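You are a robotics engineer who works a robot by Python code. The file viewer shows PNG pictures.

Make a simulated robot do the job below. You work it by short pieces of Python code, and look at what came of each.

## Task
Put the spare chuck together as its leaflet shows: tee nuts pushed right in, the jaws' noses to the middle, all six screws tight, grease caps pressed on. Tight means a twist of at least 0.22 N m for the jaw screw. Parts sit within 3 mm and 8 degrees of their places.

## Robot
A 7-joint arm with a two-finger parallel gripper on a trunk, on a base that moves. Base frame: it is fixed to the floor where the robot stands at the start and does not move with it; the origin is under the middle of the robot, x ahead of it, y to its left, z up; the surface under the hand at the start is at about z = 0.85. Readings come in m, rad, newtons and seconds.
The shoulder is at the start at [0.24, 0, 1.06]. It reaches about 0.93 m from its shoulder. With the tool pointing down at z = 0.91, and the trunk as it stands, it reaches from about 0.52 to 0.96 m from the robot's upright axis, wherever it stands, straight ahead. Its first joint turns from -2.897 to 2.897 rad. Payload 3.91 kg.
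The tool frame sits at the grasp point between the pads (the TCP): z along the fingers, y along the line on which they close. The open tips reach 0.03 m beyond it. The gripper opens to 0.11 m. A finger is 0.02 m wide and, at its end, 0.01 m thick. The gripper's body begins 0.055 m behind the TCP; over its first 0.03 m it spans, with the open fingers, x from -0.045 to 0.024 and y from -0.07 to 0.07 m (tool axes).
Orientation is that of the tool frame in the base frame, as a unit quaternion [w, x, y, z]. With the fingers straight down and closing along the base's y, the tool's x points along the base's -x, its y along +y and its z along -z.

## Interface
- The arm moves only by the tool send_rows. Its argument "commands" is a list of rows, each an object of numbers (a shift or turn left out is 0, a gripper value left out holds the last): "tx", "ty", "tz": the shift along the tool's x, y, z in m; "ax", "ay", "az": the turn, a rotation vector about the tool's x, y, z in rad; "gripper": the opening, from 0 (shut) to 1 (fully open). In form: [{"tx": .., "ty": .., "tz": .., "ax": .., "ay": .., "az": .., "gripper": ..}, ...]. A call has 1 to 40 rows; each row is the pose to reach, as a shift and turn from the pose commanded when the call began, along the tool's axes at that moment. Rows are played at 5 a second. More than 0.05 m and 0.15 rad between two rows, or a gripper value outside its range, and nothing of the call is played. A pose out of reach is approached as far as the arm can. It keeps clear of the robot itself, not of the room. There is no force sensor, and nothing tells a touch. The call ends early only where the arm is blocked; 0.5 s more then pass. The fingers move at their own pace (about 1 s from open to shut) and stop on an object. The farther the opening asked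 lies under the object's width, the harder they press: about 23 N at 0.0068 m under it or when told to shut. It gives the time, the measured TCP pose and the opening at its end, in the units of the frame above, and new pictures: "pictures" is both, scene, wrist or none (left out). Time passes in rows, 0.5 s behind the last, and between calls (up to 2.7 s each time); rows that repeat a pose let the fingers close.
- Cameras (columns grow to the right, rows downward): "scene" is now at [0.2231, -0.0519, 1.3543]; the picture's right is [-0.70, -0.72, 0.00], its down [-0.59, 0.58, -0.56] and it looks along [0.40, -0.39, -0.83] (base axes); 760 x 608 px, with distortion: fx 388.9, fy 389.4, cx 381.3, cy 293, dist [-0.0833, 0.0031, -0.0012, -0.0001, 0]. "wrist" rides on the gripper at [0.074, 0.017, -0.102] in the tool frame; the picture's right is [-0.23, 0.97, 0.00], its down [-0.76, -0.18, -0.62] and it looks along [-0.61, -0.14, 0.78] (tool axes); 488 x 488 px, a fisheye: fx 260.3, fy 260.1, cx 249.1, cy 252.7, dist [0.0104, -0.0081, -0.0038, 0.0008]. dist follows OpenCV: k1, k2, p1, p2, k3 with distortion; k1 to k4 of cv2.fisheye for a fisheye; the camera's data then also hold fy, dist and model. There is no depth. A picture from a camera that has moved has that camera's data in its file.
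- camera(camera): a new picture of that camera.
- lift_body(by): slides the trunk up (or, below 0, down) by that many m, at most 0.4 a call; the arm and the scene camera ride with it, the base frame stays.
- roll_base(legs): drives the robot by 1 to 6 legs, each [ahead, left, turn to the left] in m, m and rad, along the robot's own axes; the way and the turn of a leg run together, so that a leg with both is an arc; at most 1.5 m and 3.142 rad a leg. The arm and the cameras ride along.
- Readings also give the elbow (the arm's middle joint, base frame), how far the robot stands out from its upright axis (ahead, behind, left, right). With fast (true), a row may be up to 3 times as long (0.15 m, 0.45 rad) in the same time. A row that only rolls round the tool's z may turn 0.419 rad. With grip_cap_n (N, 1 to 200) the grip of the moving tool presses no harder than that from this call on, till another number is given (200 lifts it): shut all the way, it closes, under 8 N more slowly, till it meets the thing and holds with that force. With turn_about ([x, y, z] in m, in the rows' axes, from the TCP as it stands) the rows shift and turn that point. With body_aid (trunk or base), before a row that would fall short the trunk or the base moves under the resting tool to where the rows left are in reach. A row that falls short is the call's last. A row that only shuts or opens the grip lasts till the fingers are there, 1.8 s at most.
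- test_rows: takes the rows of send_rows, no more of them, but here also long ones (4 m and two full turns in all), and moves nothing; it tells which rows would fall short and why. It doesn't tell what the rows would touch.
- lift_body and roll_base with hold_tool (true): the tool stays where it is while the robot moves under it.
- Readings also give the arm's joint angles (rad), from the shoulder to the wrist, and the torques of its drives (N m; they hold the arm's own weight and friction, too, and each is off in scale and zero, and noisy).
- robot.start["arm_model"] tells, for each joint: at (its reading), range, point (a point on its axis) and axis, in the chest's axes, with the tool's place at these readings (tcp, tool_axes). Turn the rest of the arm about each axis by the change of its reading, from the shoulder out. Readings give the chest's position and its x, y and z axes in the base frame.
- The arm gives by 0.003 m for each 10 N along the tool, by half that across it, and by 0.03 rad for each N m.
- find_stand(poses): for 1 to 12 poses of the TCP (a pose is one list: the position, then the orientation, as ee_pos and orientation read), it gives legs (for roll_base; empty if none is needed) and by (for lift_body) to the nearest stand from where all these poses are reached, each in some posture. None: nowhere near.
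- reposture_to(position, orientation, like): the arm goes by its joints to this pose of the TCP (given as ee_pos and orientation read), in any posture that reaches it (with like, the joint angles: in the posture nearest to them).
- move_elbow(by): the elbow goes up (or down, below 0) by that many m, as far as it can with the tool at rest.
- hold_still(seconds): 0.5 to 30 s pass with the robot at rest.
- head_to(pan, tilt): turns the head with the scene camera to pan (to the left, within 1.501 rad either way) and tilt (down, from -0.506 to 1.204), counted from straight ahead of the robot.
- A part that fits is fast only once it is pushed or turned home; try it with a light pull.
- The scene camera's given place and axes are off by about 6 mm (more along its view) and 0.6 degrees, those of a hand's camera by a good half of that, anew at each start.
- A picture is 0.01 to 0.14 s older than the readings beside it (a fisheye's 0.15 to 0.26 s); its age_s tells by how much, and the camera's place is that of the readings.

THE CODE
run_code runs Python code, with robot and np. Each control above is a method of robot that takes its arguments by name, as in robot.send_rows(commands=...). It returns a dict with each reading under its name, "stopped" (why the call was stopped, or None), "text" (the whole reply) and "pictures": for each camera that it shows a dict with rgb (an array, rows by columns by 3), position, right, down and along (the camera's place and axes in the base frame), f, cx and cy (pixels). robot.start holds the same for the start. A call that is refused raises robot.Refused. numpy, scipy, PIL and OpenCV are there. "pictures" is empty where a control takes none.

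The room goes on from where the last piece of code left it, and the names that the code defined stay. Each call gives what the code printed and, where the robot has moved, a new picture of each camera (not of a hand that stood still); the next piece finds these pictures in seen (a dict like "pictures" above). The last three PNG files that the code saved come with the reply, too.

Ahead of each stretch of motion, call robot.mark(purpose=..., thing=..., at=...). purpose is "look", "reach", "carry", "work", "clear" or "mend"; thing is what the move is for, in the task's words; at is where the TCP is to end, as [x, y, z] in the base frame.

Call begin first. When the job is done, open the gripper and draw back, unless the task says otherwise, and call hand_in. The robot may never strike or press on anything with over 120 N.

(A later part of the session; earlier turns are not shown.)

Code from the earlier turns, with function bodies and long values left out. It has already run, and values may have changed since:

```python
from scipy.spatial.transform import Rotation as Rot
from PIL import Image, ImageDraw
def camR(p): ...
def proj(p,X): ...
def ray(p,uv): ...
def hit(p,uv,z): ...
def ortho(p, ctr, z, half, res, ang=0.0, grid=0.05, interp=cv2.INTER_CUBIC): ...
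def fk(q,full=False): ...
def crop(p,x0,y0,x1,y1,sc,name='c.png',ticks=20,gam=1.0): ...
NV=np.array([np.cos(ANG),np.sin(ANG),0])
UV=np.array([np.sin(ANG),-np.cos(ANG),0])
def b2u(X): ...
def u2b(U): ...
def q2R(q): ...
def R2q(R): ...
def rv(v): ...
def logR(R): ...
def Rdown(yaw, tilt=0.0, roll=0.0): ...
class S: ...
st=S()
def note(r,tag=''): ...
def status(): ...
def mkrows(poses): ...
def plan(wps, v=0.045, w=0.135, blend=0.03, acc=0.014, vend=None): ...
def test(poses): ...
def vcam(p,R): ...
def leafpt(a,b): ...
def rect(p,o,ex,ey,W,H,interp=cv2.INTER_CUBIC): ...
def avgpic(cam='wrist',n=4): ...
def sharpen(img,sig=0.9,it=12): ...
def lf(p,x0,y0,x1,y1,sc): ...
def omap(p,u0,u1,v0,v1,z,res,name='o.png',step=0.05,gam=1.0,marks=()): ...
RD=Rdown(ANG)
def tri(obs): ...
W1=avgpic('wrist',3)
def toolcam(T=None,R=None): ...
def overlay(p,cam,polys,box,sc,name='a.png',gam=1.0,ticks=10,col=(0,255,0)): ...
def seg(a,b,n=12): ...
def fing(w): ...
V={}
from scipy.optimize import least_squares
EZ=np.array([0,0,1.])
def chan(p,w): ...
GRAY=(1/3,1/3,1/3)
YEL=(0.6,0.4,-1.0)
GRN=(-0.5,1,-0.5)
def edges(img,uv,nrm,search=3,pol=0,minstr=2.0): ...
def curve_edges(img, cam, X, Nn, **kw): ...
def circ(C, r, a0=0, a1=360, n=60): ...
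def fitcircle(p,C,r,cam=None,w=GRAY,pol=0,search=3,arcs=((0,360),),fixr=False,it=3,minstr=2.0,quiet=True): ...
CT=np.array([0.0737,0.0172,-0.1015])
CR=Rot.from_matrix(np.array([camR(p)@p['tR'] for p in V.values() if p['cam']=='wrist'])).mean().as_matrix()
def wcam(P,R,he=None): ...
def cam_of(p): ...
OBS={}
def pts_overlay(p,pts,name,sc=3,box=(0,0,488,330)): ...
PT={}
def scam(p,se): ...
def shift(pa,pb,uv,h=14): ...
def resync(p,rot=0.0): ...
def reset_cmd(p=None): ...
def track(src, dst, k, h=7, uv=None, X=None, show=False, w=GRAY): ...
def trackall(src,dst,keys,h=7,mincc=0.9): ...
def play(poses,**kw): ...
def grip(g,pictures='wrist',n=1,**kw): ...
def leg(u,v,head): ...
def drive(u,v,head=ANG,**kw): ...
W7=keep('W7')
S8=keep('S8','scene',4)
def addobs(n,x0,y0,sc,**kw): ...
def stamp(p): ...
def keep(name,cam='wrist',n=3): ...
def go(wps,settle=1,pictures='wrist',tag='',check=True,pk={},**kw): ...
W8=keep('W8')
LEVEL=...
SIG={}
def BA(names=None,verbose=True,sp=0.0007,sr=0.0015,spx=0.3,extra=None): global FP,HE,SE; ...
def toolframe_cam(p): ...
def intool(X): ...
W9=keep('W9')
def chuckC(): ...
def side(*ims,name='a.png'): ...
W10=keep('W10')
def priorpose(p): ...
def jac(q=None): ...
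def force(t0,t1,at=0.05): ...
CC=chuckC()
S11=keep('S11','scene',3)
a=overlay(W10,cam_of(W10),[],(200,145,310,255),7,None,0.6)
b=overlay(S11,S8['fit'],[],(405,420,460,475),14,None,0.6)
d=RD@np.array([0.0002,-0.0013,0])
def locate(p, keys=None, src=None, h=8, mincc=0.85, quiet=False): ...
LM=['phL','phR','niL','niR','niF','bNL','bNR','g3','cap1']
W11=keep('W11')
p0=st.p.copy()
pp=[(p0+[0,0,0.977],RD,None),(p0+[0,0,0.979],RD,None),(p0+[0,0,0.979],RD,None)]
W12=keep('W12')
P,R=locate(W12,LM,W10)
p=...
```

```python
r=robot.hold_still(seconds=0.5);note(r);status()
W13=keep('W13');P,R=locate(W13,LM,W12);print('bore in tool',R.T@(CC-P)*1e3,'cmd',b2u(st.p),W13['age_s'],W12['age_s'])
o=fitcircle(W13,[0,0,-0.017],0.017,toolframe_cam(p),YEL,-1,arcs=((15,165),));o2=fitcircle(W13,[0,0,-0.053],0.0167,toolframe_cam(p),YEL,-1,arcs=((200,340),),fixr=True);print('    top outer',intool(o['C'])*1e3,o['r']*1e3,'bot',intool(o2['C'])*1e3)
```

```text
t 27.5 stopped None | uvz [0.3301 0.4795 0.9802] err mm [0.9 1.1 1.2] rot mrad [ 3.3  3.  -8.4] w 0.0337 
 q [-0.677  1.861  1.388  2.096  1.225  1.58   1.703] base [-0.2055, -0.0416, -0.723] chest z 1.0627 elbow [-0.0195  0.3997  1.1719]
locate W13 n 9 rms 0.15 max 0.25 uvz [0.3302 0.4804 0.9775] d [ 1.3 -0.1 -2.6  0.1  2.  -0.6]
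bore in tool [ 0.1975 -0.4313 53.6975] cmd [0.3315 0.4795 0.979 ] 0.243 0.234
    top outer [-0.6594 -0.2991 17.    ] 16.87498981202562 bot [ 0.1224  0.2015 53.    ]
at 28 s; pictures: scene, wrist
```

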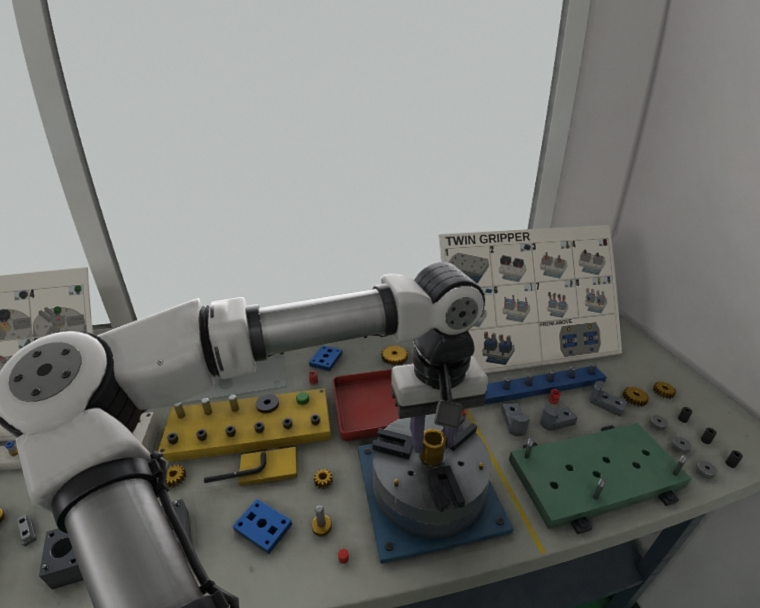

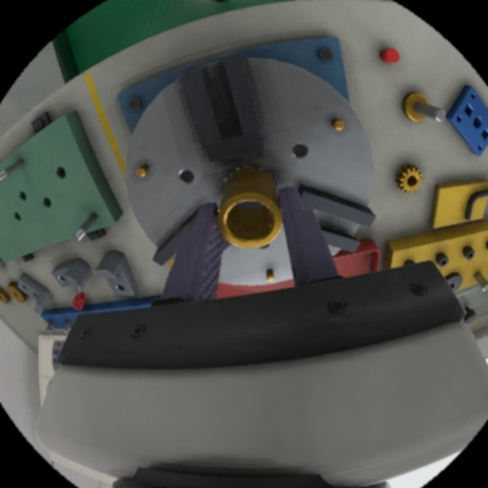

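```python
for n in ('W8','W9','W12','W6'): V[n]['loose']=5
W7['loose']=1.5;W1['loose']=1.5;W10['contact']=True
out=BA();CC=chuckC()
for k in ['bore','phF','phL','phR','niF','niL','niR','bNL','bNR','bFL','s6','s1','cov','cap1','bush','n1a','h1','h2']: print(k,out[k])
for p in (W9,W10,W11,W13):
    P,R=p['pose'];print(p['name'],b2u(P),'bore in tool',R.T@(CC-P)*1e3,logR(R@RD.T)*1e3)
    o=fitcircle(p,[0,0,-0.017],0.017,toolframe_cam(p),YEL,-1,arcs=((15,165),));o2=fitcircle(p,[0,0,-0.052],0.0167,toolframe_cam(p),YEL,-1,arcs=((200,340),),fixr=True);print('    top outer',intool(o['C'])*1e3,o['r']*1e3,'bot',intool(o2['C'])*1e3)
a=overlay(W13,cam_of(W13),[circ(CC,0.0185)],(200,145,310,255),7,None,0.6);b=crop(W13,200,145,310,255,7,None,10,0.5);side(a,b)
```

```text
S4 n 10 rms 0.28 worst corner 0.7 dpose [ 0.4  0.  -0.3 -0.4  0.5  1.1]
S8 n 30 rms 0.24 worst bFL 0.4 dpose [-0.3  0.3  0.3  0.5 -0.1 -0.7]
W1 n 13 rms 0.16 worst corner 0.3 dpose [ 0.   0.4 -0.9 -0.1 -0.8  0. ]
W10 n 9 rms 0.11 worst niF 0.2 dpose [-0.2  0.   0.6 -0.7  0.4  0.9]
W11 n 9 rms 0.14 worst niR 0.2 dpose [-0.2  0.1 -0.7  0.1  0.1  0. ]
W12 n 9 rms 0.09 worst bNL 0.1 dpose [ 0.7  0.1 -2.1  1.4  0.2 -0.2]
W13 n 9 rms 0.12 worst niL 0.2 dpose [ 0.7  0.2 -0.3  0.1  0.3 -0.5]
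W3 n 12 rms 0.15 worst h1 0.2 dpose [ 0.3  0.3 -0.3  0.5 -0.3  0.1]
W4 n 7 rms 0.12 worst bush 0.2 dpose [-0.2 -0.4  0.7 -0.3  0.1  0.3]
W6 n 9 rms 0.20 worst h1 0.4 dpose [ 1.6  0.7 -1.3 -0.2 -3.  -4.6]
W7 n 26 rms 0.20 worst phR 0.4 dpose [-0.3 -0.6 -0.4  1.3  0.6  0.1]
W8 n 13 rms 0.20 worst phR 0.3 dpose [-0.3  0.3  3.9  1.1 -0.5  0.4]
W9 n 9 rms 0.08 worst bNR 0.1 dpose [-1.2  0.6  2.5  0.4 -2.2 -1.7]
w0 n 31 rms 0.37 worst p3 0.8 dpose [-0.1 -0.1  0.6 -0.4 -0.3 -0.3]
HE [-3.78 -0.96  1.84  2.31  0.09 -2.51] +- [0.65 0.37 1.55 1.8  2.18 2.5 ] FP [ 0.68 -0.47 -0.74] stands [-0.3 -0.6 -0.9  0.   0.   0. ] laststep 0.003
bore [0.3302 0.4783 0.9272 0.0018]
phF [0.3306 0.5204 0.9272 0.0018]
phL [0.2946 0.4578 0.9272 0.0018]
phR [0.3666 0.4581 0.9272 0.0018]
niF [0.3304 0.55   0.9337 0.0018]
niL [0.2706 0.4451 0.9337 0.0018]
niR [0.3913 0.4455 0.9337 0.0018]
bNL [0.2517 0.3996 0.8613 0.0019]
bNR [0.4112 0.4004 0.8613 0.0019]
bFL [0.2512 0.5588 0.8613 0.0019]
s6 [0.1712 0.6272 0.8849 0.0021]
s1 [-0.0677  0.6277  0.8849  0.0021]
cov [0.0859 0.6872 0.8809 0.0036]
cap1 [0.1906 0.4029 0.86   0.002 ]
bush [-0.5152  0.5484  0.8838  0.0021]
n1a [-0.5604  0.4533  0.8632  0.0023]
h1 [-0.4287  0.4777  0.9101  0.0018]
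h2 [-0.3284  0.4777  0.9101  0.0018]
W9 [0.3301 0.4782 0.9845] bore in tool [-0.4377 -0.5763 57.2894] [-1.6324 -2.8041 -4.7396]
    top outer [ 0.5582  0.0373 17.    ] 16.76051681553011 bot [ 0.7727  0.1518 52.    ]
W10 [0.3297 0.4799 0.9778] bore in tool [ 1.1559 -1.0722 50.5556] [ 2.6894 -2.5303 -2.6223]
    top outer [ 0.5058 -0.0561 17.    ] 16.912723398822337 bot [ 1.0349  0.097  52.    ]
W11 [0.3297 0.48   0.9764] bore in tool [ 1.1265 -1.1847 49.1875] [ 4.9709 -1.7166 -4.3146]
    top outer [-0.5718 -0.2646 17.    ] 16.987691707677122 bot [ 0.5875  0.3139 52.    ]
W13 [0.3304 0.4798 0.9798] bore in tool [ 0.831  -0.2701 52.5973] [ 2.3647  1.9112 -4.9819]
    top outer [-0.6283 -0.2665 17.    ] 16.92547588805641 bot [ 0.5819  0.3135 52.    ]
at 28 s; pictures: a.png
```

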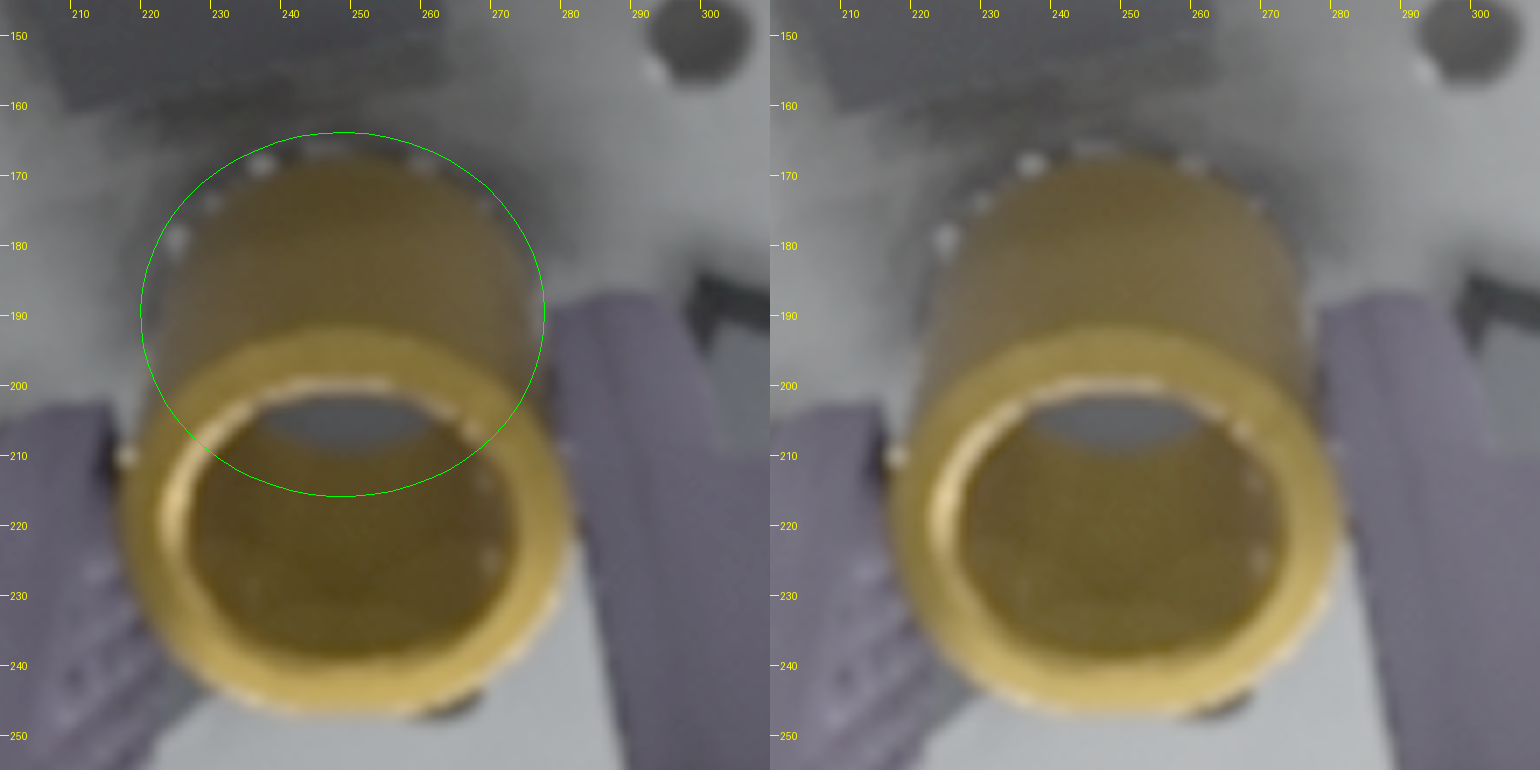

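```python
TAU0=np.array(st.last['joint torques'])
p0=st.p.copy();p0[2]=0;d=RD@np.array([-0.0002,-0.0005,0])
pp=[(p0+d+[0,0,z],RD,None) for z in (0.979,0.9775,0.976,0.9745,0.973,0.973,0.973)]
r=play(pp);status();print(force(TAU0,st.last['joint torques']))
W14=keep('W14');W14['contact']=True;P,R=locate(W14,LM,W13);print('bore in tool',R.T@(CC-P)*1e3,'cmd',b2u(st.p))
```

```text
t 29.0 stopped None | uvz [0.3306 0.4809 0.9755] err mm [1.8 0.2 2.5] rot mrad [ 1.4  3.7 -6.5] w 0.0337 
 q [-0.675  1.854  1.4    2.101  1.239  1.569  1.702] base [-0.2055, -0.0416, -0.723] chest z 1.0627 elbow [-0.023   0.4016  1.1688]
[2.1 1.  0.2]
locate W14 n 9 rms 0.16 max 0.25 uvz [0.3309 0.481  0.9736] d [ 0.4 -0.4 -1.3 -2.  -1.1  0.6]
bore in tool [ 2.2044  0.3709 46.4416] cmd [0.332  0.4797 0.973 ]
at 29 s; pictures: scene, wrist
```

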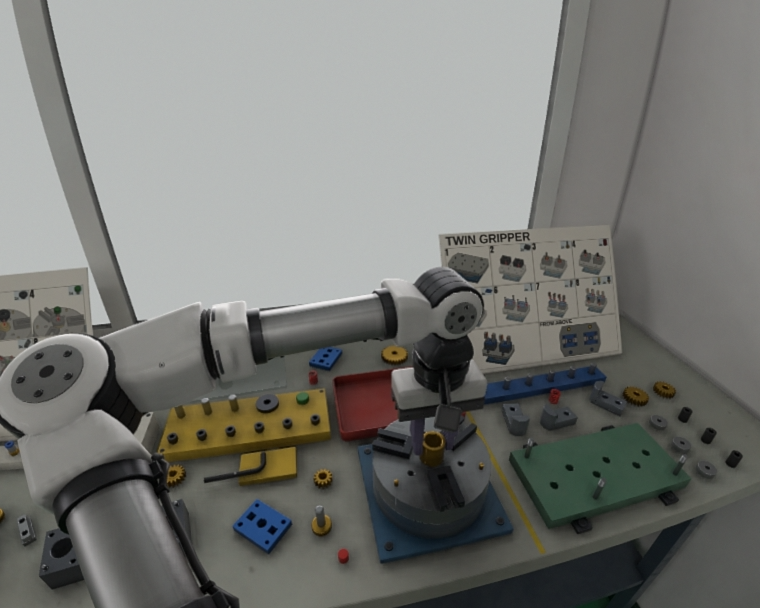

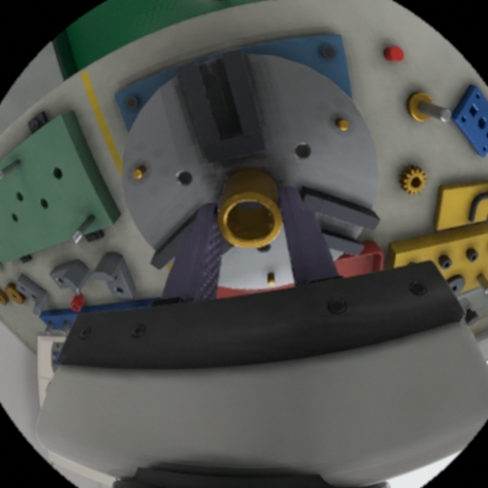

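```python
# master-jaw model: direction angle a (bench frame), r0 inner face, r1 slot end, r2 outer end, hw half width, sw slot half width, h height
def dirs(a): 
    a=np.radians(a);return np.cos(a)*UV+np.sin(a)*NV, -np.sin(a)*UV+np.cos(a)*NV
def jp(k,r,t,z,C=None,a0=None):
    C=CC if C is None else C;er,et=dirs((A0 if a0 is None else a0)+JA[k]);return C+r*er+t*et+z*EZ
JA={'N':270,'R':30,'L':150};A0=np.degrees(np.arctan2(*(b2u(PT['niR']-PT['niL'])[[1,0]])));print(A0)
MJ=dict(r0=0.0285,r1=0.039,r2=0.082,hw=0.0155,sw=0.006,h=0.012)
def mjlines(k,m,C=None,a0=None):
    f=lambda r,t,z=m['h']:jp(k,r,t,z,C,a0);r0,r1,r2,hw,sw=[m[x] for x in('r0','r1','r2','hw','sw')]
    return dict(inner=(f(r0,-hw),f(r0,hw)),sP=(f(r0,hw),f(r2,hw)),sM=(f(r0,-hw),f(r2,-hw)),end=(f(r1,-sw),f(r1,sw)),lP=(f(r1,sw),f(r2,sw)),lM=(f(r1,-sw),f(r2,-sw)),oP=(f(r2,sw),f(r2,hw)),oM=(f(r2,-sw),f(r2,-hw)),
      bP=(f(r0,hw,0),f(r2,hw,0)),bM=(f(r0,-hw,0),f(r2,-hw,0)),binner=(f(r0,-hw,0),f(r0,hw,0)))
cn={'N_i-':dict(S8=(345+447/5.4,370+541/5.4),W8=(90+814/4.6,40+454/4.6),W7=(372/6,30+608/6)),
    'N_i+':dict(S8=(345+568/5.4,370+516/5.4),W8=(90+604/4.6,40+498/4.6)),
    'N_e-':dict(S8=(345+501/5.4,370+566/5.4),W8=(90+735/4.6,40+398/4.6)),
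    'N_e+':dict(S8=(345+548/5.4,370+557/5.4),W8=(90+650/4.6,40+417/4.6),W7=(254/6,30+608/6)),
    'L_o':dict(S8=(345+150/5.4,370+400/5.4),W8=(90+1259/4.6,40+733/4.6),W7=(866/6,30+802/6)),
    'L_i':dict(S8=(345+347/5.4,370+450/5.4),W8=(90+966/4.6,40+620/4.6),W7=(531/6,30+744/6)),
    'L_e':dict(S8=(345+326/5.4,370+373/5.4),W8=(90+984/4.6,40+763/4.6),W7=(583/6,30+886/6))}
for k,o in cn.items():
    X,e=tri([(cam_of(V[n]),uv) for n,uv in o.items()]);er,et=dirs(A0+JA[k[0]]);print(k,np.round(np.array([(X-CC)@er,(X-CC)@et,(X-CC)[2]])*1e3,1),e)
```

```text
0.17726140824263387
N_i- [ 28.6 -15.2   9.5] [array([ 0.1, -0.2]), array([ 0. , -0.5]), array([0.2, 0.1])]
N_i+ [28.9 16.1 10. ] [array([-0.3, -0. ]), array([-0.5, -0.1])]
N_e- [39.3 -5.5 10.7] [array([-0.4, -0.1]), array([-0.9, -0.2])]
N_e+ [39.6  6.7 11. ] [array([-0.4, -0.1]), array([-0.9, -0.5]), array([0.1, 0.1])]
L_o [85.  13.9  8.9] [array([-0.7, -0.1]), array([-0.7, -0.6]), array([-0.7,  0.4])]
L_i [29.7 14.3  9.7] [array([-0.1,  0.3]), array([0. , 0.7]), array([-0.2, -0.1])]
L_e [41.1 -6.6 12.3] [array([-0.1,  0.2]), array([-0. ,  0.1]), array([-0.1,  0.2])]
at 29 s; pictures: none, as the robot has not moved
```

```python
robot.mark(purpose="carry",thing="brass bush",at=[float(CC[0]),float(CC[1]),0.9695])
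p0=st.p.copy();p0[2]=0;d=RD@np.array([0.0015,0.0003,0])
pp=[(p0+d*0.5+[0,0,0.971],RD,None),(p0+d+[0,0,0.9688],RD,None),(p0+d+[0,0,0.9688],RD,None)]
r=play(pp,pictures=None);status();print(force(TAU0,st.last['joint torques']))
robot.mark(purpose="clear",thing="brass bush",at=[float(CC[0]),float(CC[1]),0.9695])
r=grip(0.42,n=2);status()
W15=keep('W15');P,R=locate(W15,LM,W14);print('bore in tool',R.T@(CC-P)*1e3,'cmd',b2u(st.p))
S12=keep('S12','scene',2)
side(crop(W15,190,145,320,265,6,None,10,0.6),crop(S12,405,420,460,475,13,None,10,0.6))
```

```text
t 29.7 stopped None | uvz [0.3315 0.4801 0.9699] err mm [ 1.5 -1.1  1.1] rot mrad [-1.9  0.7 -4.6] w 0.0337 
 q [-0.675  1.85   1.407  2.11   1.251  1.562  1.695] base [-0.2054, -0.0416, -0.723] chest z 1.0627 elbow [-0.0207  0.4018  1.1665]
[2.8 3.5 2.5]
t 35.1 stopped None | uvz [0.3309 0.479  0.9682] err mm [ 1.1  0.1 -0.6] rot mrad [-1.9  0.7 -4.6] w 0.0353 
 q [-0.677  1.848  1.408  2.112  1.25   1.56   1.693] base [-0.2055, -0.0416, -0.723] chest z 1.0627 elbow [-0.0201  0.4042  1.1665]
  no track W15 niF ((271.6559143066406, 284.6268005371094), 0.7565526573578125)
locate W15 n 8 rms 0.16 max 0.22 uvz [0.3309 0.4798 0.9683] d [ 0.5 -0.6 -0.3 -1.9  1.   0.7]
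bore in tool [ 1.0026  0.3686 41.1252] cmd [0.3317 0.4782 0.9688]
at 37 s; pictures: scene, wrist, a.png
```

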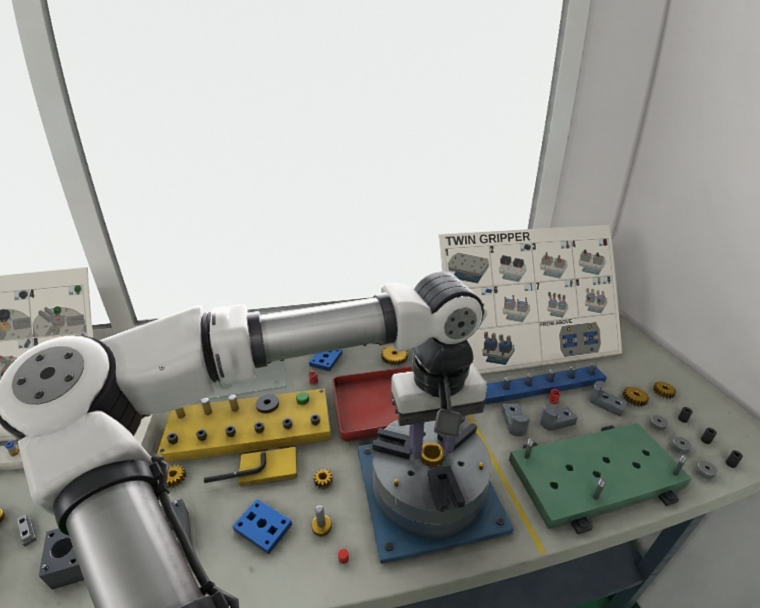

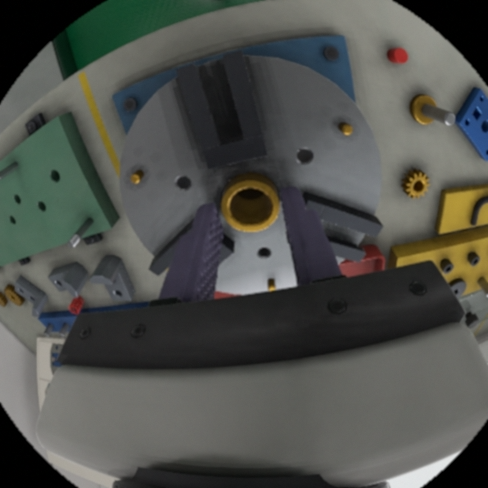

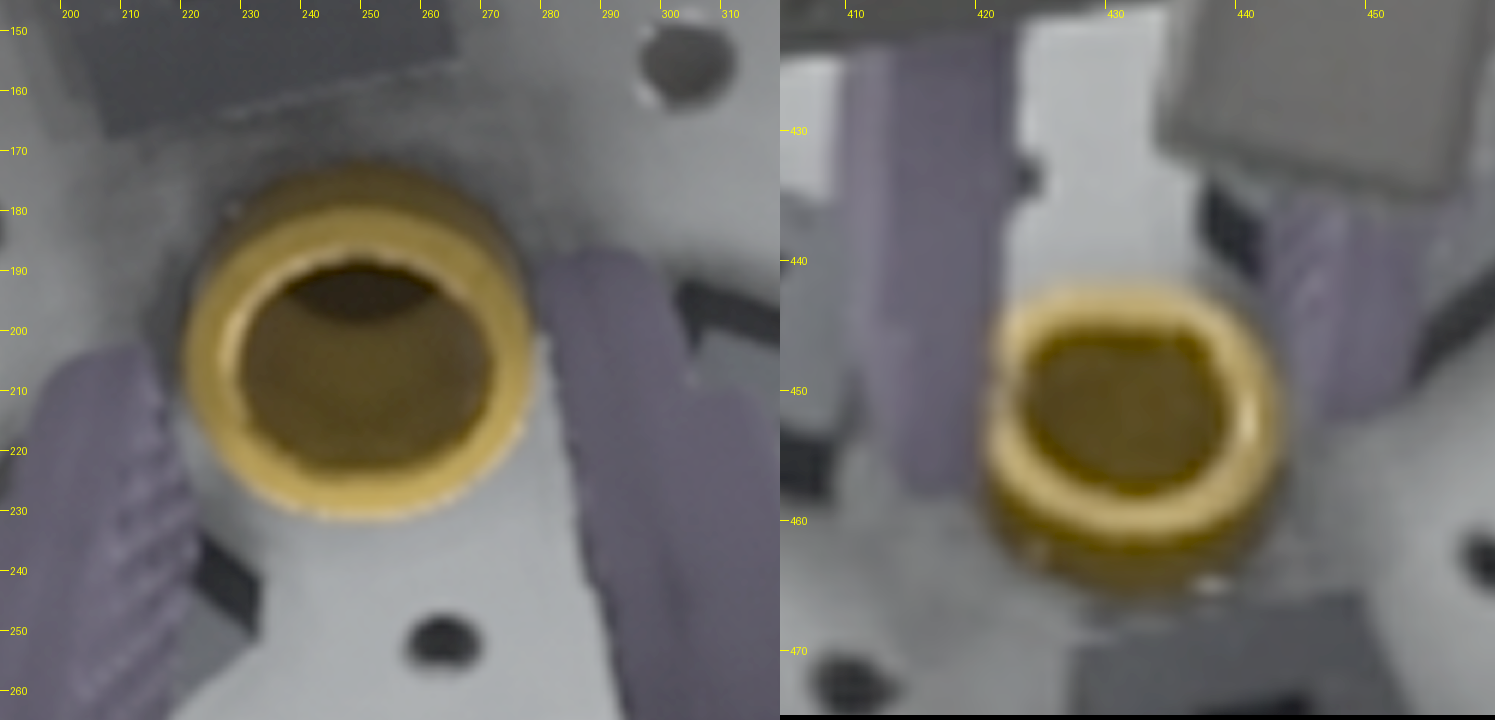

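```python
for h in (0.008,0.010,0.012):
    o=fitcircle(W15,CC+[0,0,h],0.0168,cam_of(W15),YEL,-1,arcs=((20,160),),quiet=False)
resync(W15,0.5)
cov=PT['cov'].copy()
robot.mark(purpose="reach",thing="cover",at=[float(cov[0]),float(cov[1]),0.905])
r=go([(st.p+[0,0,0.006],RD,0.32,0.01),(st.p+[0,0,0.045],RD,0.4),(np.r_[cov[:2],1.0],RD,0.52),(np.r_[cov[:2],0.945],RD,0.52)],settle=3,blend=0.04);status()
W16=keep('W16')
crop(W16,60,40,440,300,4,'a.png',10,0.75)
```

```text
circle uvz [0.331  0.4804 0.9352] r 16.75 mm rms 0.18 px n 23
  circle uvz [0.3307 0.4794 0.9372] r 16.50 mm rms 0.18 px n 23
  circle uvz [0.3304 0.4783 0.9392] r 16.25 mm rms 0.18 px n 23
t 40.9 stopped None | uvz [0.086  0.6846 0.9459] err mm [-2.   1.7  0.9] rot mrad [ 3.  -3.3 -4.6] w 0.0564 
 q [-0.873  1.705  1.492  1.459  1.449  1.667  2.552] base [-0.2055, -0.0416, -0.723] chest z 1.0627 elbow [-0.0841  0.3675  1.1138]
at 41 s; pictures: scene, wrist, a.png
```

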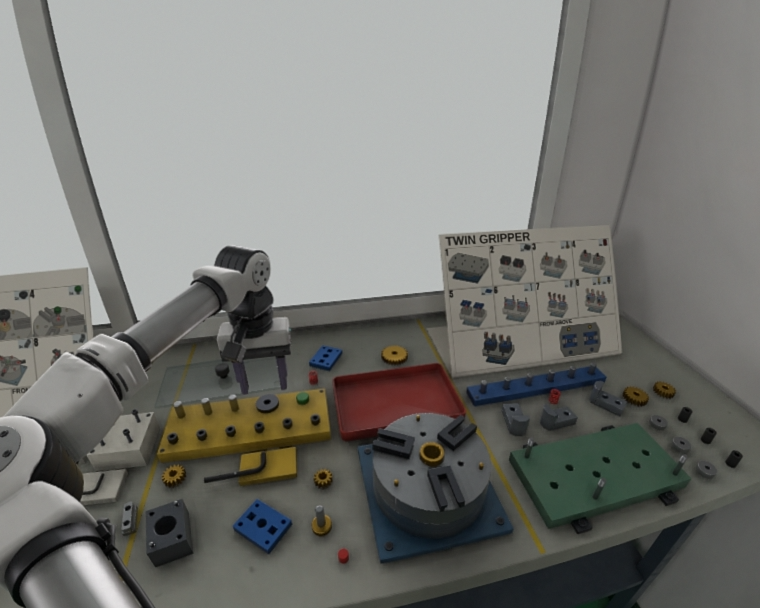

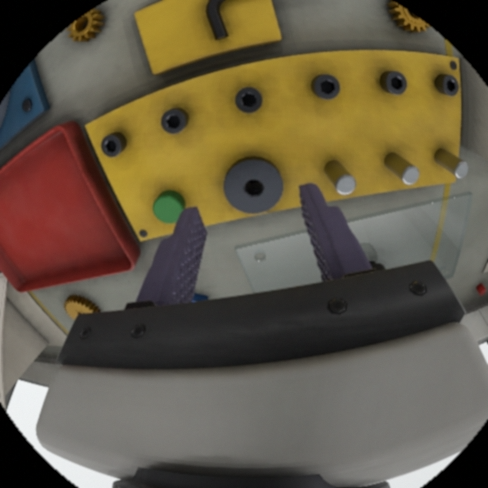

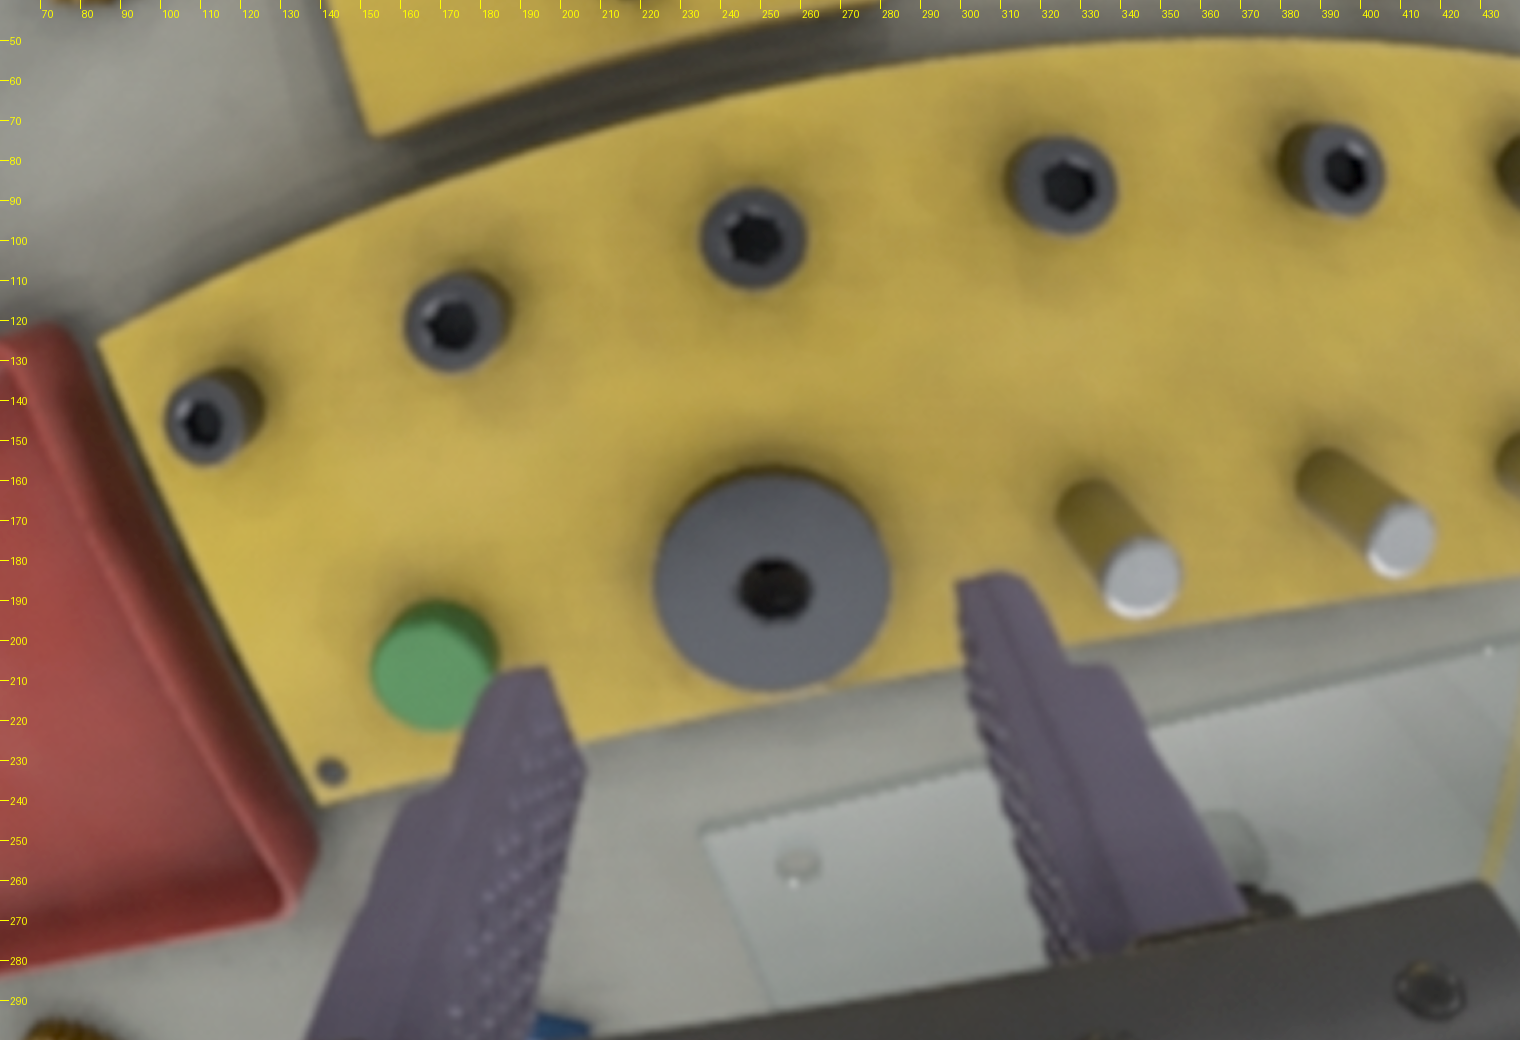

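```python
addobs('W16',60,40,4,s6=(205,421),s5=(453,324),s4=(753,239),s3=(1067,186),s2=(1345,170),cov=(774,588),p3=(1142,577),p2=(1401,540),plug=(432,676),rk2=(331,772),kb1=(372,137),rc1=(97,343),rc2=(320,807))
OBS[('W16','rk1')]=(453,65.5);OBS[('W16','s1')]=(448,85.5);OBS[('W16','p1')]=(459.5,169.5)
addobs('W7',260,110,6.5,plug=(157,972),rk2=(5,1043),kb1=(164,488));addobs('w0',40,45,5.5,rk2=(515,991),kb1=(737,789),rc1=(563,766),rc2=(497,995));addobs('S8',150,385,6,kb1=(873,369),rc1=(1082,272))
LEVEL.append(['rk1','rk2','rc1','rc2'])
out=BA(verbose=False)
def refine(p,k,r,w,pol,**kw):
    c=cam_of(p);X=hit(c,OBS[(p['name'],k)],PT[k][2]);o=fitcircle(p,X,r,c,w,pol,**kw);print(p['name'],k,'shift',np.round(o['uv']-OBS[(p['name'],k)],2),'r %.2f rms %.2f n %d'%(o['r']*1e3,o['rms'],o['n']));OBS[(p['name'],k)]=tuple(o['uv']);return o
BLU=(-0.5,-0.5,1.0)
for p in (W16,W7):
    for k in ('s1','s2','s3','s4','s5','s6'):
        if (p['name'],k) in OBS: refine(p,k,0.007,BLU,-1,search=1.5)
    for k in ('p1','p2','p3'): refine(p,k,0.006,BLU,-1,search=1.5)
refine(W16,'cov',0.02,BLU,-1,arcs=((-20,200),));refine(W16,'plug',0.011,GRN,-1,arcs=((-60,160),));refine(W7,'plug',0.011,GRN,-1,arcs=((-60,120),),search=1.5)
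for n in ('S8','w0'):
    for k in ('s1','s2','s3','s4','s5','s6','cov'): SIG[(n,k)]=0.6
SIG[('W7','cov')]=0.8
out=BA(verbose=['W7','W16','S8','w0'])
for k in ['bore','s1','s2','s3','s4','s5','s6','p1','p2','p3','cov','plug','rk1','rk2','kb1','dot']: print(k,out[k])
```

```text
HE [-4.06 -0.99  1.9   2.72  1.95 -3.57] +- [0.63 0.31 1.54 1.43 1.89 1.87] FP [ 0.64 -0.48 -0.68] stands [ 0.2  0.9 -0.6  0.   0.   0. ] laststep 0.003
W16 s1 shift [ 2.24 -0.4 ] r 8.07 rms 0.25 n 57
W16 s2 shift [-0.16  0.05] r 8.18 rms 0.21 n 56
W16 s3 shift [-0.51 -0.06] r 8.36 rms 0.30 n 56
W16 s4 shift [ 0.06 -0.07] r 8.12 rms 0.11 n 60
W16 s5 shift [-0.04 -0.01] r 8.30 rms 0.26 n 52
W16 s6 shift [-0.49  0.42] r 8.17 rms 0.19 n 55
W16 p1 shift [1.62 0.22] r 7.13 rms 0.31 n 53
W16 p2 shift [ 0.09 -0.01] r 7.11 rms 0.20 n 60
W16 p3 shift [-0.28  0.25] r 7.10 rms 0.14 n 60
W7 s1 shift [0.03 0.11] r 8.14 rms 0.28 n 57
W7 s2 shift [0.11 0.09] r 8.32 rms 0.22 n 52
W7 s3 shift [0.09 0.08] r 8.32 rms 0.25 n 51
W7 s4 shift [ 0.02 -0.07] r 8.34 rms 0.21 n 49
W7 p1 shift [-0.27  0.45] r 8.04 rms 0.30 n 44
W7 p2 shift [-0.11 -0.56] r 7.15 rms 0.34 n 49
W7 p3 shift [-0.01 -0.32] r 7.23 rms 0.35 n 53
W16 cov shift [-0.52  0.32] r 20.91 rms 0.25 n 34
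W16 plug shift [-1.41  0.99] r 11.12 rms 0.28 n 32
W7 plug shift [1.53 0.67] r 12.18 rms 0.25 n 25
S8 n 32 rms 0.29 worst s1 0.7 dpose [-0.3  0.3  0.1  0.5  0.2 -0.8]
W16 n 16 rms 0.17 worst kb1 0.4 dpose [-0.5 -0.4  0.   1.  -0.2 -0.8]
W7 n 29 rms 0.31 worst plug 0.7 dpose [ 0.2  0.3 -0.3  0.2  0.3  0.9]
w0 n 35 rms 0.43 worst p3 0.9 dpose [-0.1 -0.1  0.9 -0.7  0.2 -0.2]
HE [-4.03 -0.91  1.93  3.2   1.56 -3.29] +- [0.63 0.31 1.54 1.45 1.91 1.88] FP [ 0.63 -0.48 -0.7 ] stands [-0.1  0.7 -0.2  0.   0.   0. ] laststep 0.004
bore [0.3302 0.4785 0.9265 0.0017]
s1 [-0.0701  0.6285  0.8825  0.0017]
s2 [-0.0222  0.6287  0.8825  0.0017]
s3 [0.0262 0.6288 0.8825 0.0017]
s4 [0.074  0.629  0.8825 0.0017]
s5 [0.1218 0.6293 0.8825 0.0017]
s6 [0.17   0.6294 0.8825 0.0017]
p1 [-0.0688  0.6881  0.901   0.0018]
p2 [-0.0213  0.6879  0.901   0.0018]
p3 [0.0263 0.6882 0.901  0.0018]
cov [0.0847 0.6885 0.879  0.0024]
plug [0.1496 0.6887 0.882  0.0019]
rk1 [-0.0864  0.6129  0.8691  0.0017]
rk2 [0.1863 0.7098 0.8691 0.0017]
kb1 [0.1329 0.5931 0.8582 0.0018]
dot [0.04   0.549  0.8686 0.0021]
at 41 s; pictures: none, as the robot has not moved
```

```python
S13=keep('S13','scene',4)
C=PT['cov'];pl=PT['plug']
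def at(C,z): return np.r_[C[:2],z]
polys=[circ(C,0.021),(circ(at(C,0.869),0.021,180,360),(255,0,0)),circ(pl,0.0112),(circ(at(pl,0.869),0.0112,180,360),(255,0,0)),circ(PT['s5'],0.008),(circ(at(PT['s5'],0.869),0.008,180,360),(255,0,0)),circ(PT['p3'],0.007),(circ(at(PT['p3'],0.869),0.007,180,360),(255,0,0))]
a=overlay(S13,S8['fit'],polys,(220,385,320,435),14,None,0.7)
b=overlay(W16,cam_of(W16),polys,(140,100,360,230),6.4,None,0.7)
def stack(*ims,name='a.png'):
    im=Image.new('RGB',(max(i.width for i in ims),sum(i.height for i in ims)));y=0
    for i in ims: im.paste(i,(0,y));y+=i.height
    im.save(name)
stack(a,b)
```

```text
at 41 s; pictures: a.png
```

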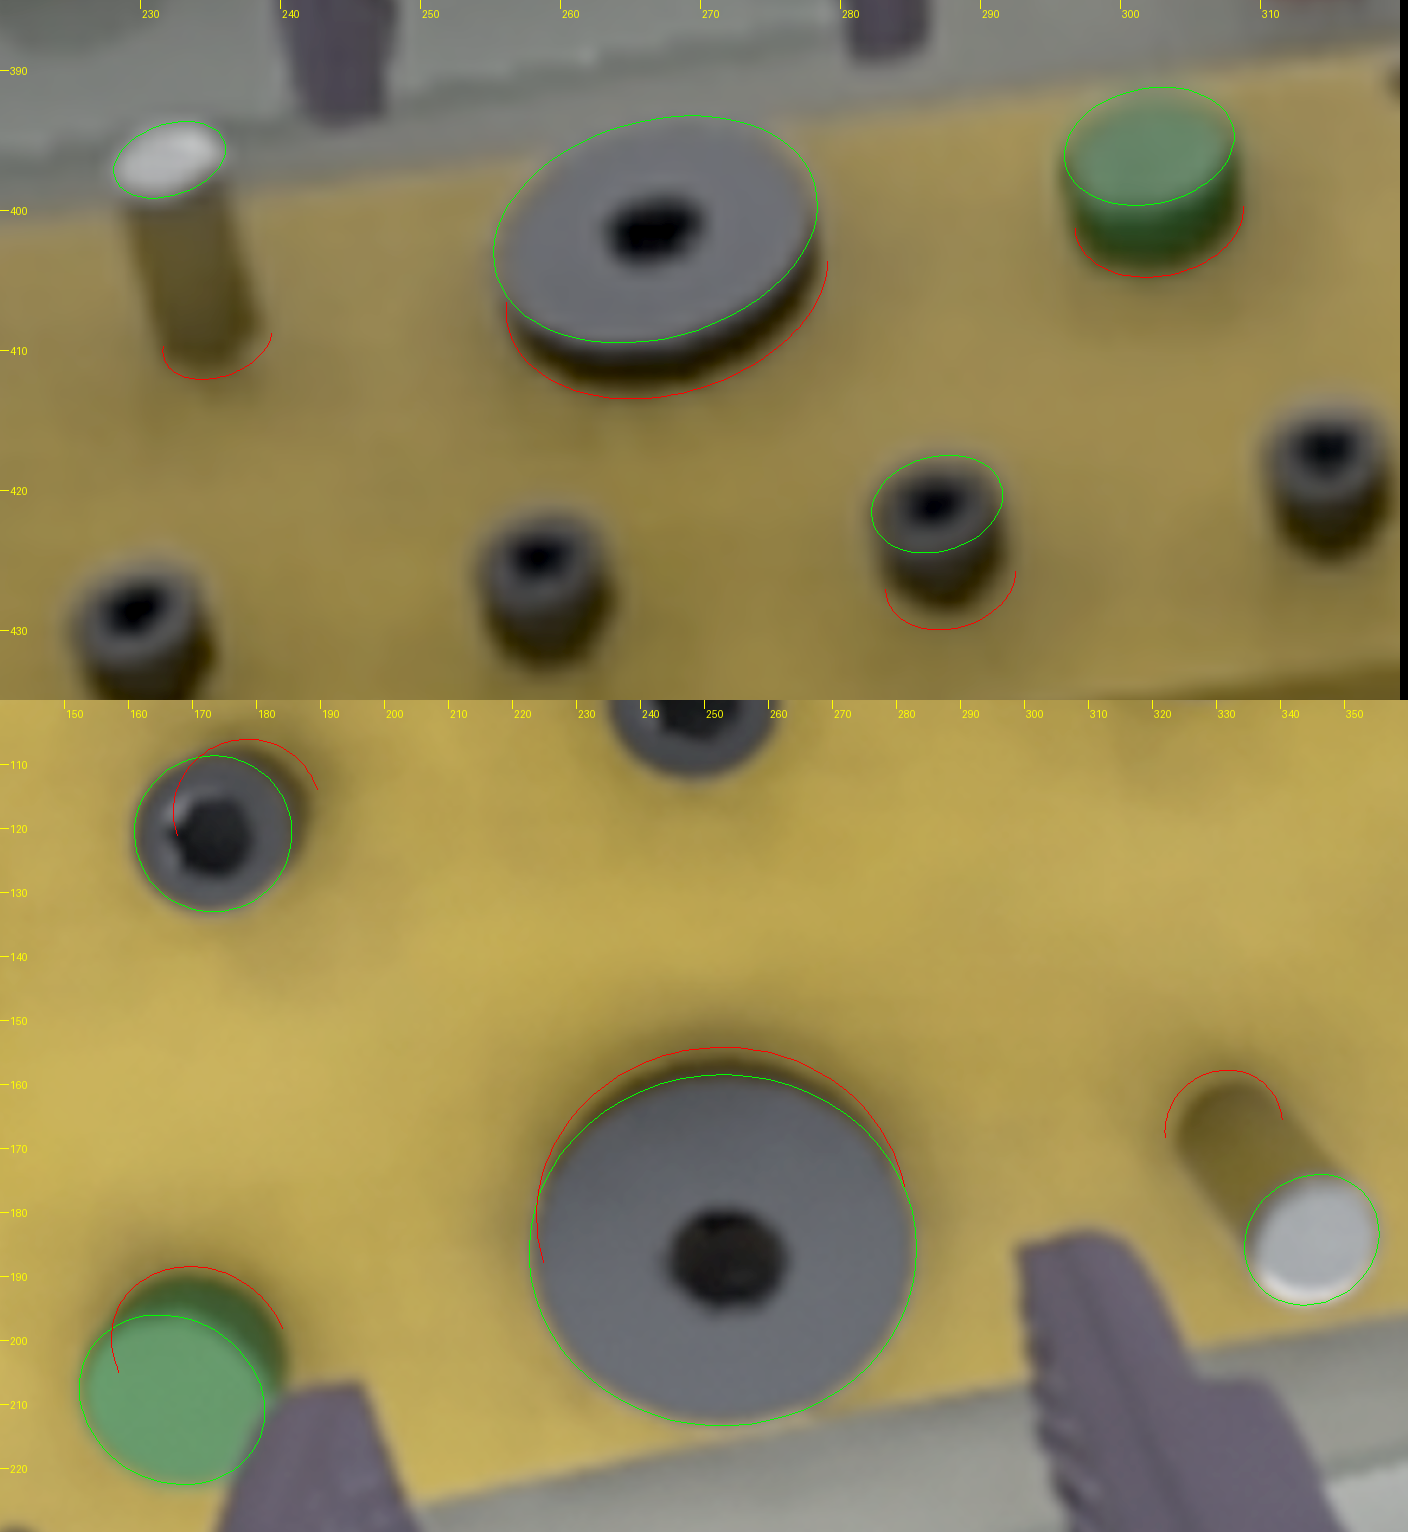

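```python
print(resync(W16,0.7))
C=PT['cov'].copy()
r=go([(at(C,0.925),RD,0.5,0.02),(at(C,0.9035),RD,0.5,0.012)],settle=3,acc=0.008);status()
W17=keep('W17');RK=['s3','s4','s5','s6','s2','p3','p2','rk2','kb1','plug']
P,R=locate(W17,RK,W16,h=11)
o=fitcircle(W17,C,0.0207,cam_of(W17),BLU,-1,arcs=((20,160),(200,340)),quiet=False);print('cover in tool',R.T@(o['C']-P)*1e3)
```

```text
[-0.0017  0.0007  0.0004]
t 42.6 stopped None | uvz [0.084  0.6889 0.9049] err mm [0.7 0.3 1.4] rot mrad [4.4 0.4 4.3] w 0.0554 
 q [-0.869  1.653  1.539  1.457  1.494  1.616  2.548] base [-0.2055, -0.0416, -0.723] chest z 1.0627 elbow [-0.0868  0.3731  1.0935]
locate W17 n 10 rms 0.34 max 0.66 uvz [0.084  0.6899 0.9039] d [ 1.2 -0.6 -0.7  1.6 -2.3  2.7]
  circle uvz [0.0846 0.6888 0.879 ] r 20.79 mm rms 0.31 px n 44
cover in tool [ 1.1149 -0.7594 24.9481]
at 43 s; pictures: scene, wrist
```

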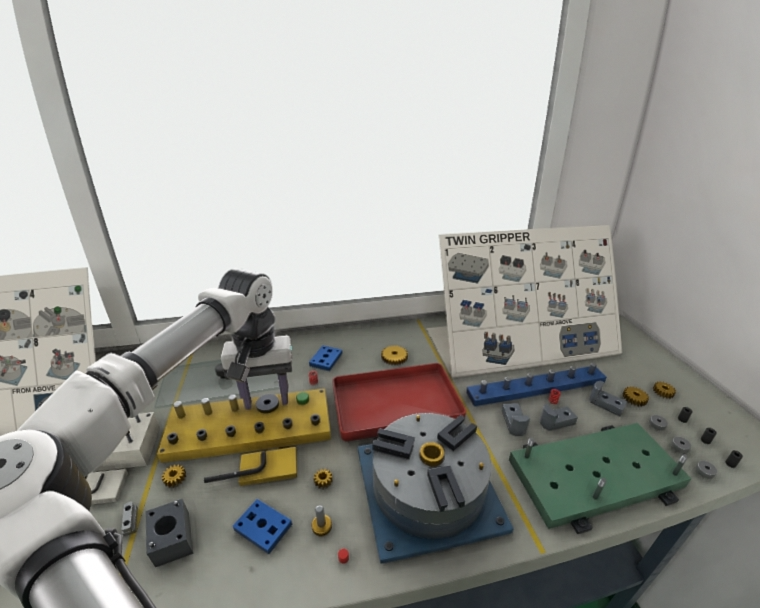

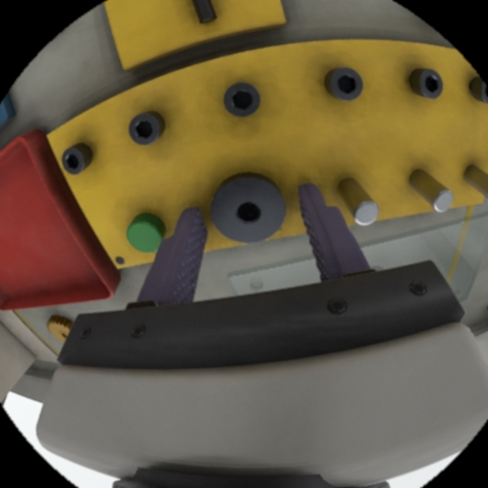

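```python
OBS[('W17','cov')]=tuple(o['uv']);resync(W17,0.5)
r=grip(0.0,pictures=None);print('width',st.w,st.last['time'])
CC=chuckC()
robot.mark(purpose="carry",thing="cover",at=[float(CC[0]),float(CC[1]),0.972])
r=go([(st.p+[0,0,0.025],RD,None,0.012),(at(st.p,1.01),RD,None),(at(CC,1.03),RD,None),(at(CC,0.998),RD,None,0.02)],settle=3,blend=0.06);status()
W18=keep('W18');S14=keep('S14','scene',3)
P,R=locate(W18,LM,W8);print('bore in tool',R.T@(CC-P)*1e3)
side(crop(W18,190,135,320,265,6,None,10,0.6),crop(S14,405,410,460,475,12,None,10,0.6))
```

```text
width 0.041 43.7
t 47.6 stopped None | uvz [0.3296 0.4785 1.0002] err mm [0.4 1.1 2.2] rot mrad [-1.2  2.6 -0.2] w 0.041 
 q [-0.686  1.885  1.349  2.086  1.187  1.597  1.705] base [-0.2055, -0.0416, -0.723] chest z 1.0632 elbow [-0.0225  0.3976  1.1828]
locate W18 n 9 rms 0.12 max 0.20 uvz [0.3298 0.4778 0.9991] d [-0.7  0.6 -0.1  1.7  1.4  1.4]
bore in tool [-1.4005 -0.7195 72.6776]
at 48 s; pictures: scene, wrist, a.png
```

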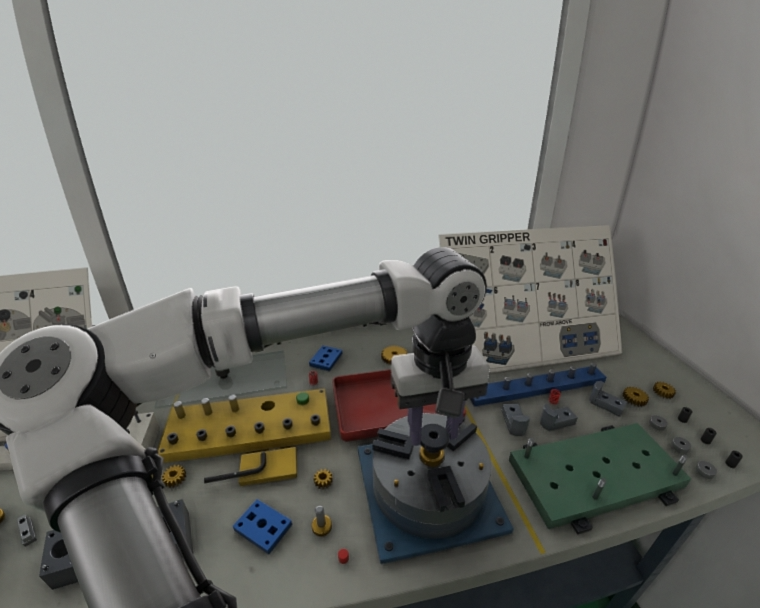

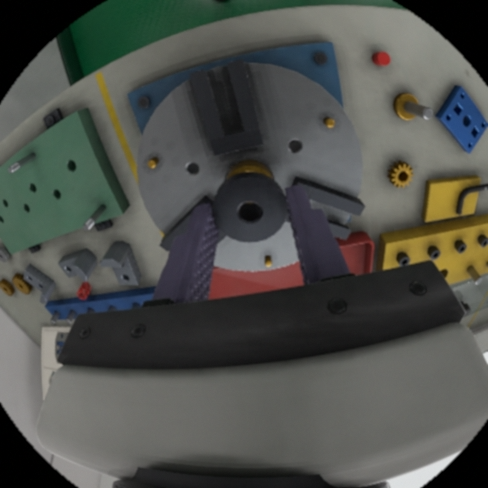

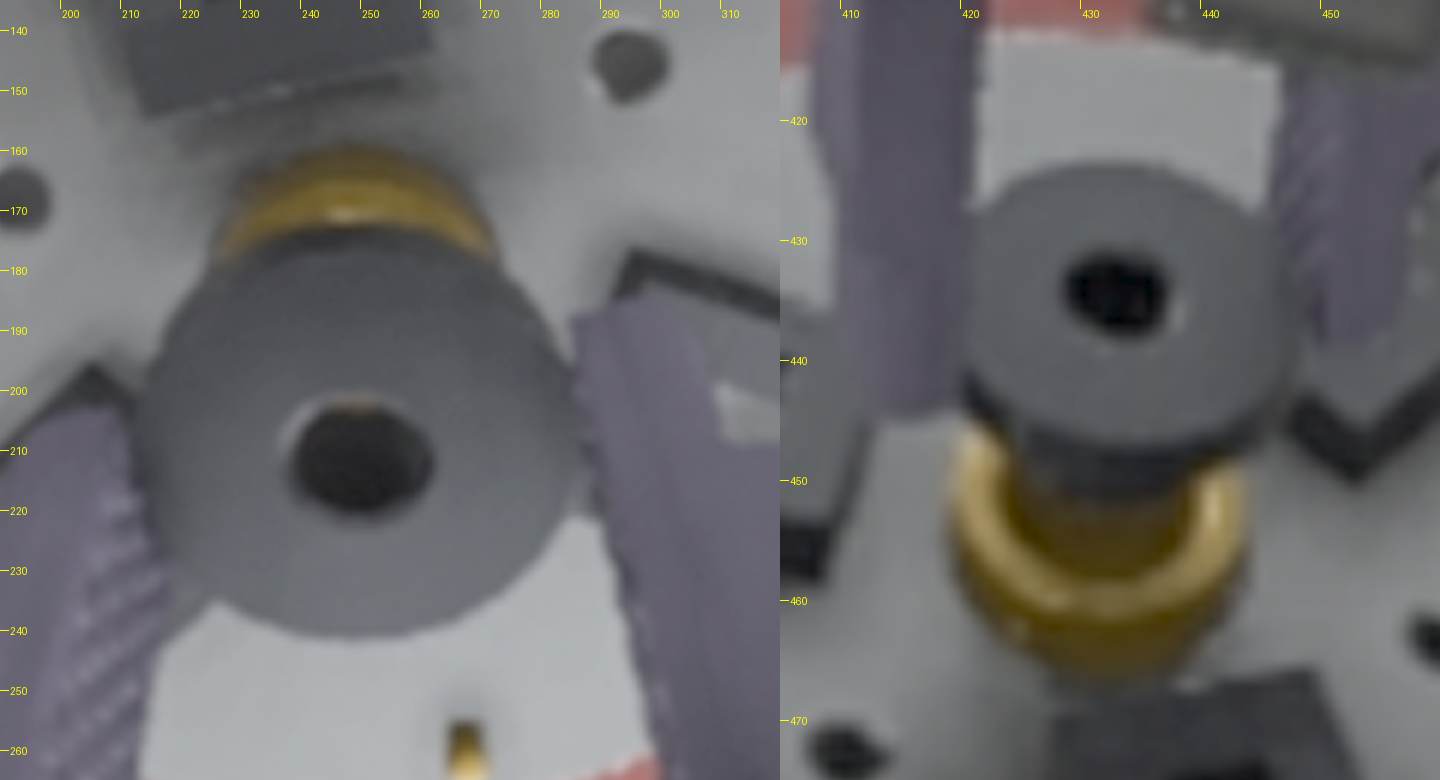

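```python
out=BA(verbose=['W16','W17','W18']);CC=chuckC();P,R=W18['pose'];print(b2u(CC),'bore in tool',R.T@(CC-P)*1e3,logR(R@RD.T)*1e3)
P7,R7=W17['pose'];print('cover at pick',R7.T@(PT['cov']-P7)*1e3,out['cov'],out['rk2'],out['plug'],out['p3'],out['s4'])
tc=toolframe_cam(W18)
for zt in (0.024,0.025,0.026):
    o=fitcircle(W18,[0,0,-zt],0.0205,tc,GRAY,1,arcs=((45,135),(205,230),(310,335)));print('cover',intool(o['C'])*1e3,o['r']*1e3,o['rms'])
o=fitcircle(W18,CC+[0,0,0.0105],0.0168,cam_of(W18),YEL,-1,arcs=((215,325),),fixr=True,search=1.5,quiet=False)
ax=lambda z:P+R@[0.001,0,z]
overlay(S14,S8['fit'],[circ(ax(0.025),0.0205),(circ(ax(0.033),0.0205,180,360),(255,0,0)),(circ(ax(0.045),0.0115,180,360),(255,255,0)),(circ(ax(0.05),0.0115,180,360),(0,255,255)),circ(CC+[0,0,0.0105],0.0168)],(405,410,460,475),14,'a.png',0.5)
```

```text
W16 n 16 rms 0.16 worst plug 0.4 dpose [-1.1 -0.2  0.3  0.9  0.4 -1.7]
W17 n 11 rms 0.16 worst kb1 0.3 dpose [ 0.6 -0.3 -0.3  0.4 -0.6  1.1]
W18 n 9 rms 0.13 worst niL 0.2 dpose [-0.6  0.5 -0.1  0.7  0.8  0.9]
HE [-4.06 -1.08  1.82  2.44  2.28 -4.35] +- [0.63 0.29 1.54 1.39 1.79 1.66] FP [ 0.65 -0.48 -0.68] stands [ 0.1  0.5 -0.5  0.   0.   0. ] laststep 0.001
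[0.3306 0.4789 0.9268] bore in tool [-1.2417 -0.6556 72.3954] [-0.2614  3.5591  1.3081]
cover at pick [ 1.5757 -0.7013 24.2568] [0.0848 0.6877 0.88   0.0022] [0.1863 0.7089 0.87   0.0017] [0.1496 0.6877 0.8829 0.0018] [0.0264 0.6876 0.9013 0.0017] [0.0742 0.6284 0.8832 0.0017]
cover [ 1.9805  0.1315 24.    ] 20.477271674453743 0.21025700110977533
cover [ 1.4334  0.0022 25.    ] 20.64285550054265 0.21028586003534241
cover [ 0.8864 -0.1269 26.    ] 20.808357516695967 0.21018681182305834
  circle uvz [0.331  0.4789 0.9373] r 16.80 mm rms 0.34 px n 16
at 48 s; pictures: a.png
```

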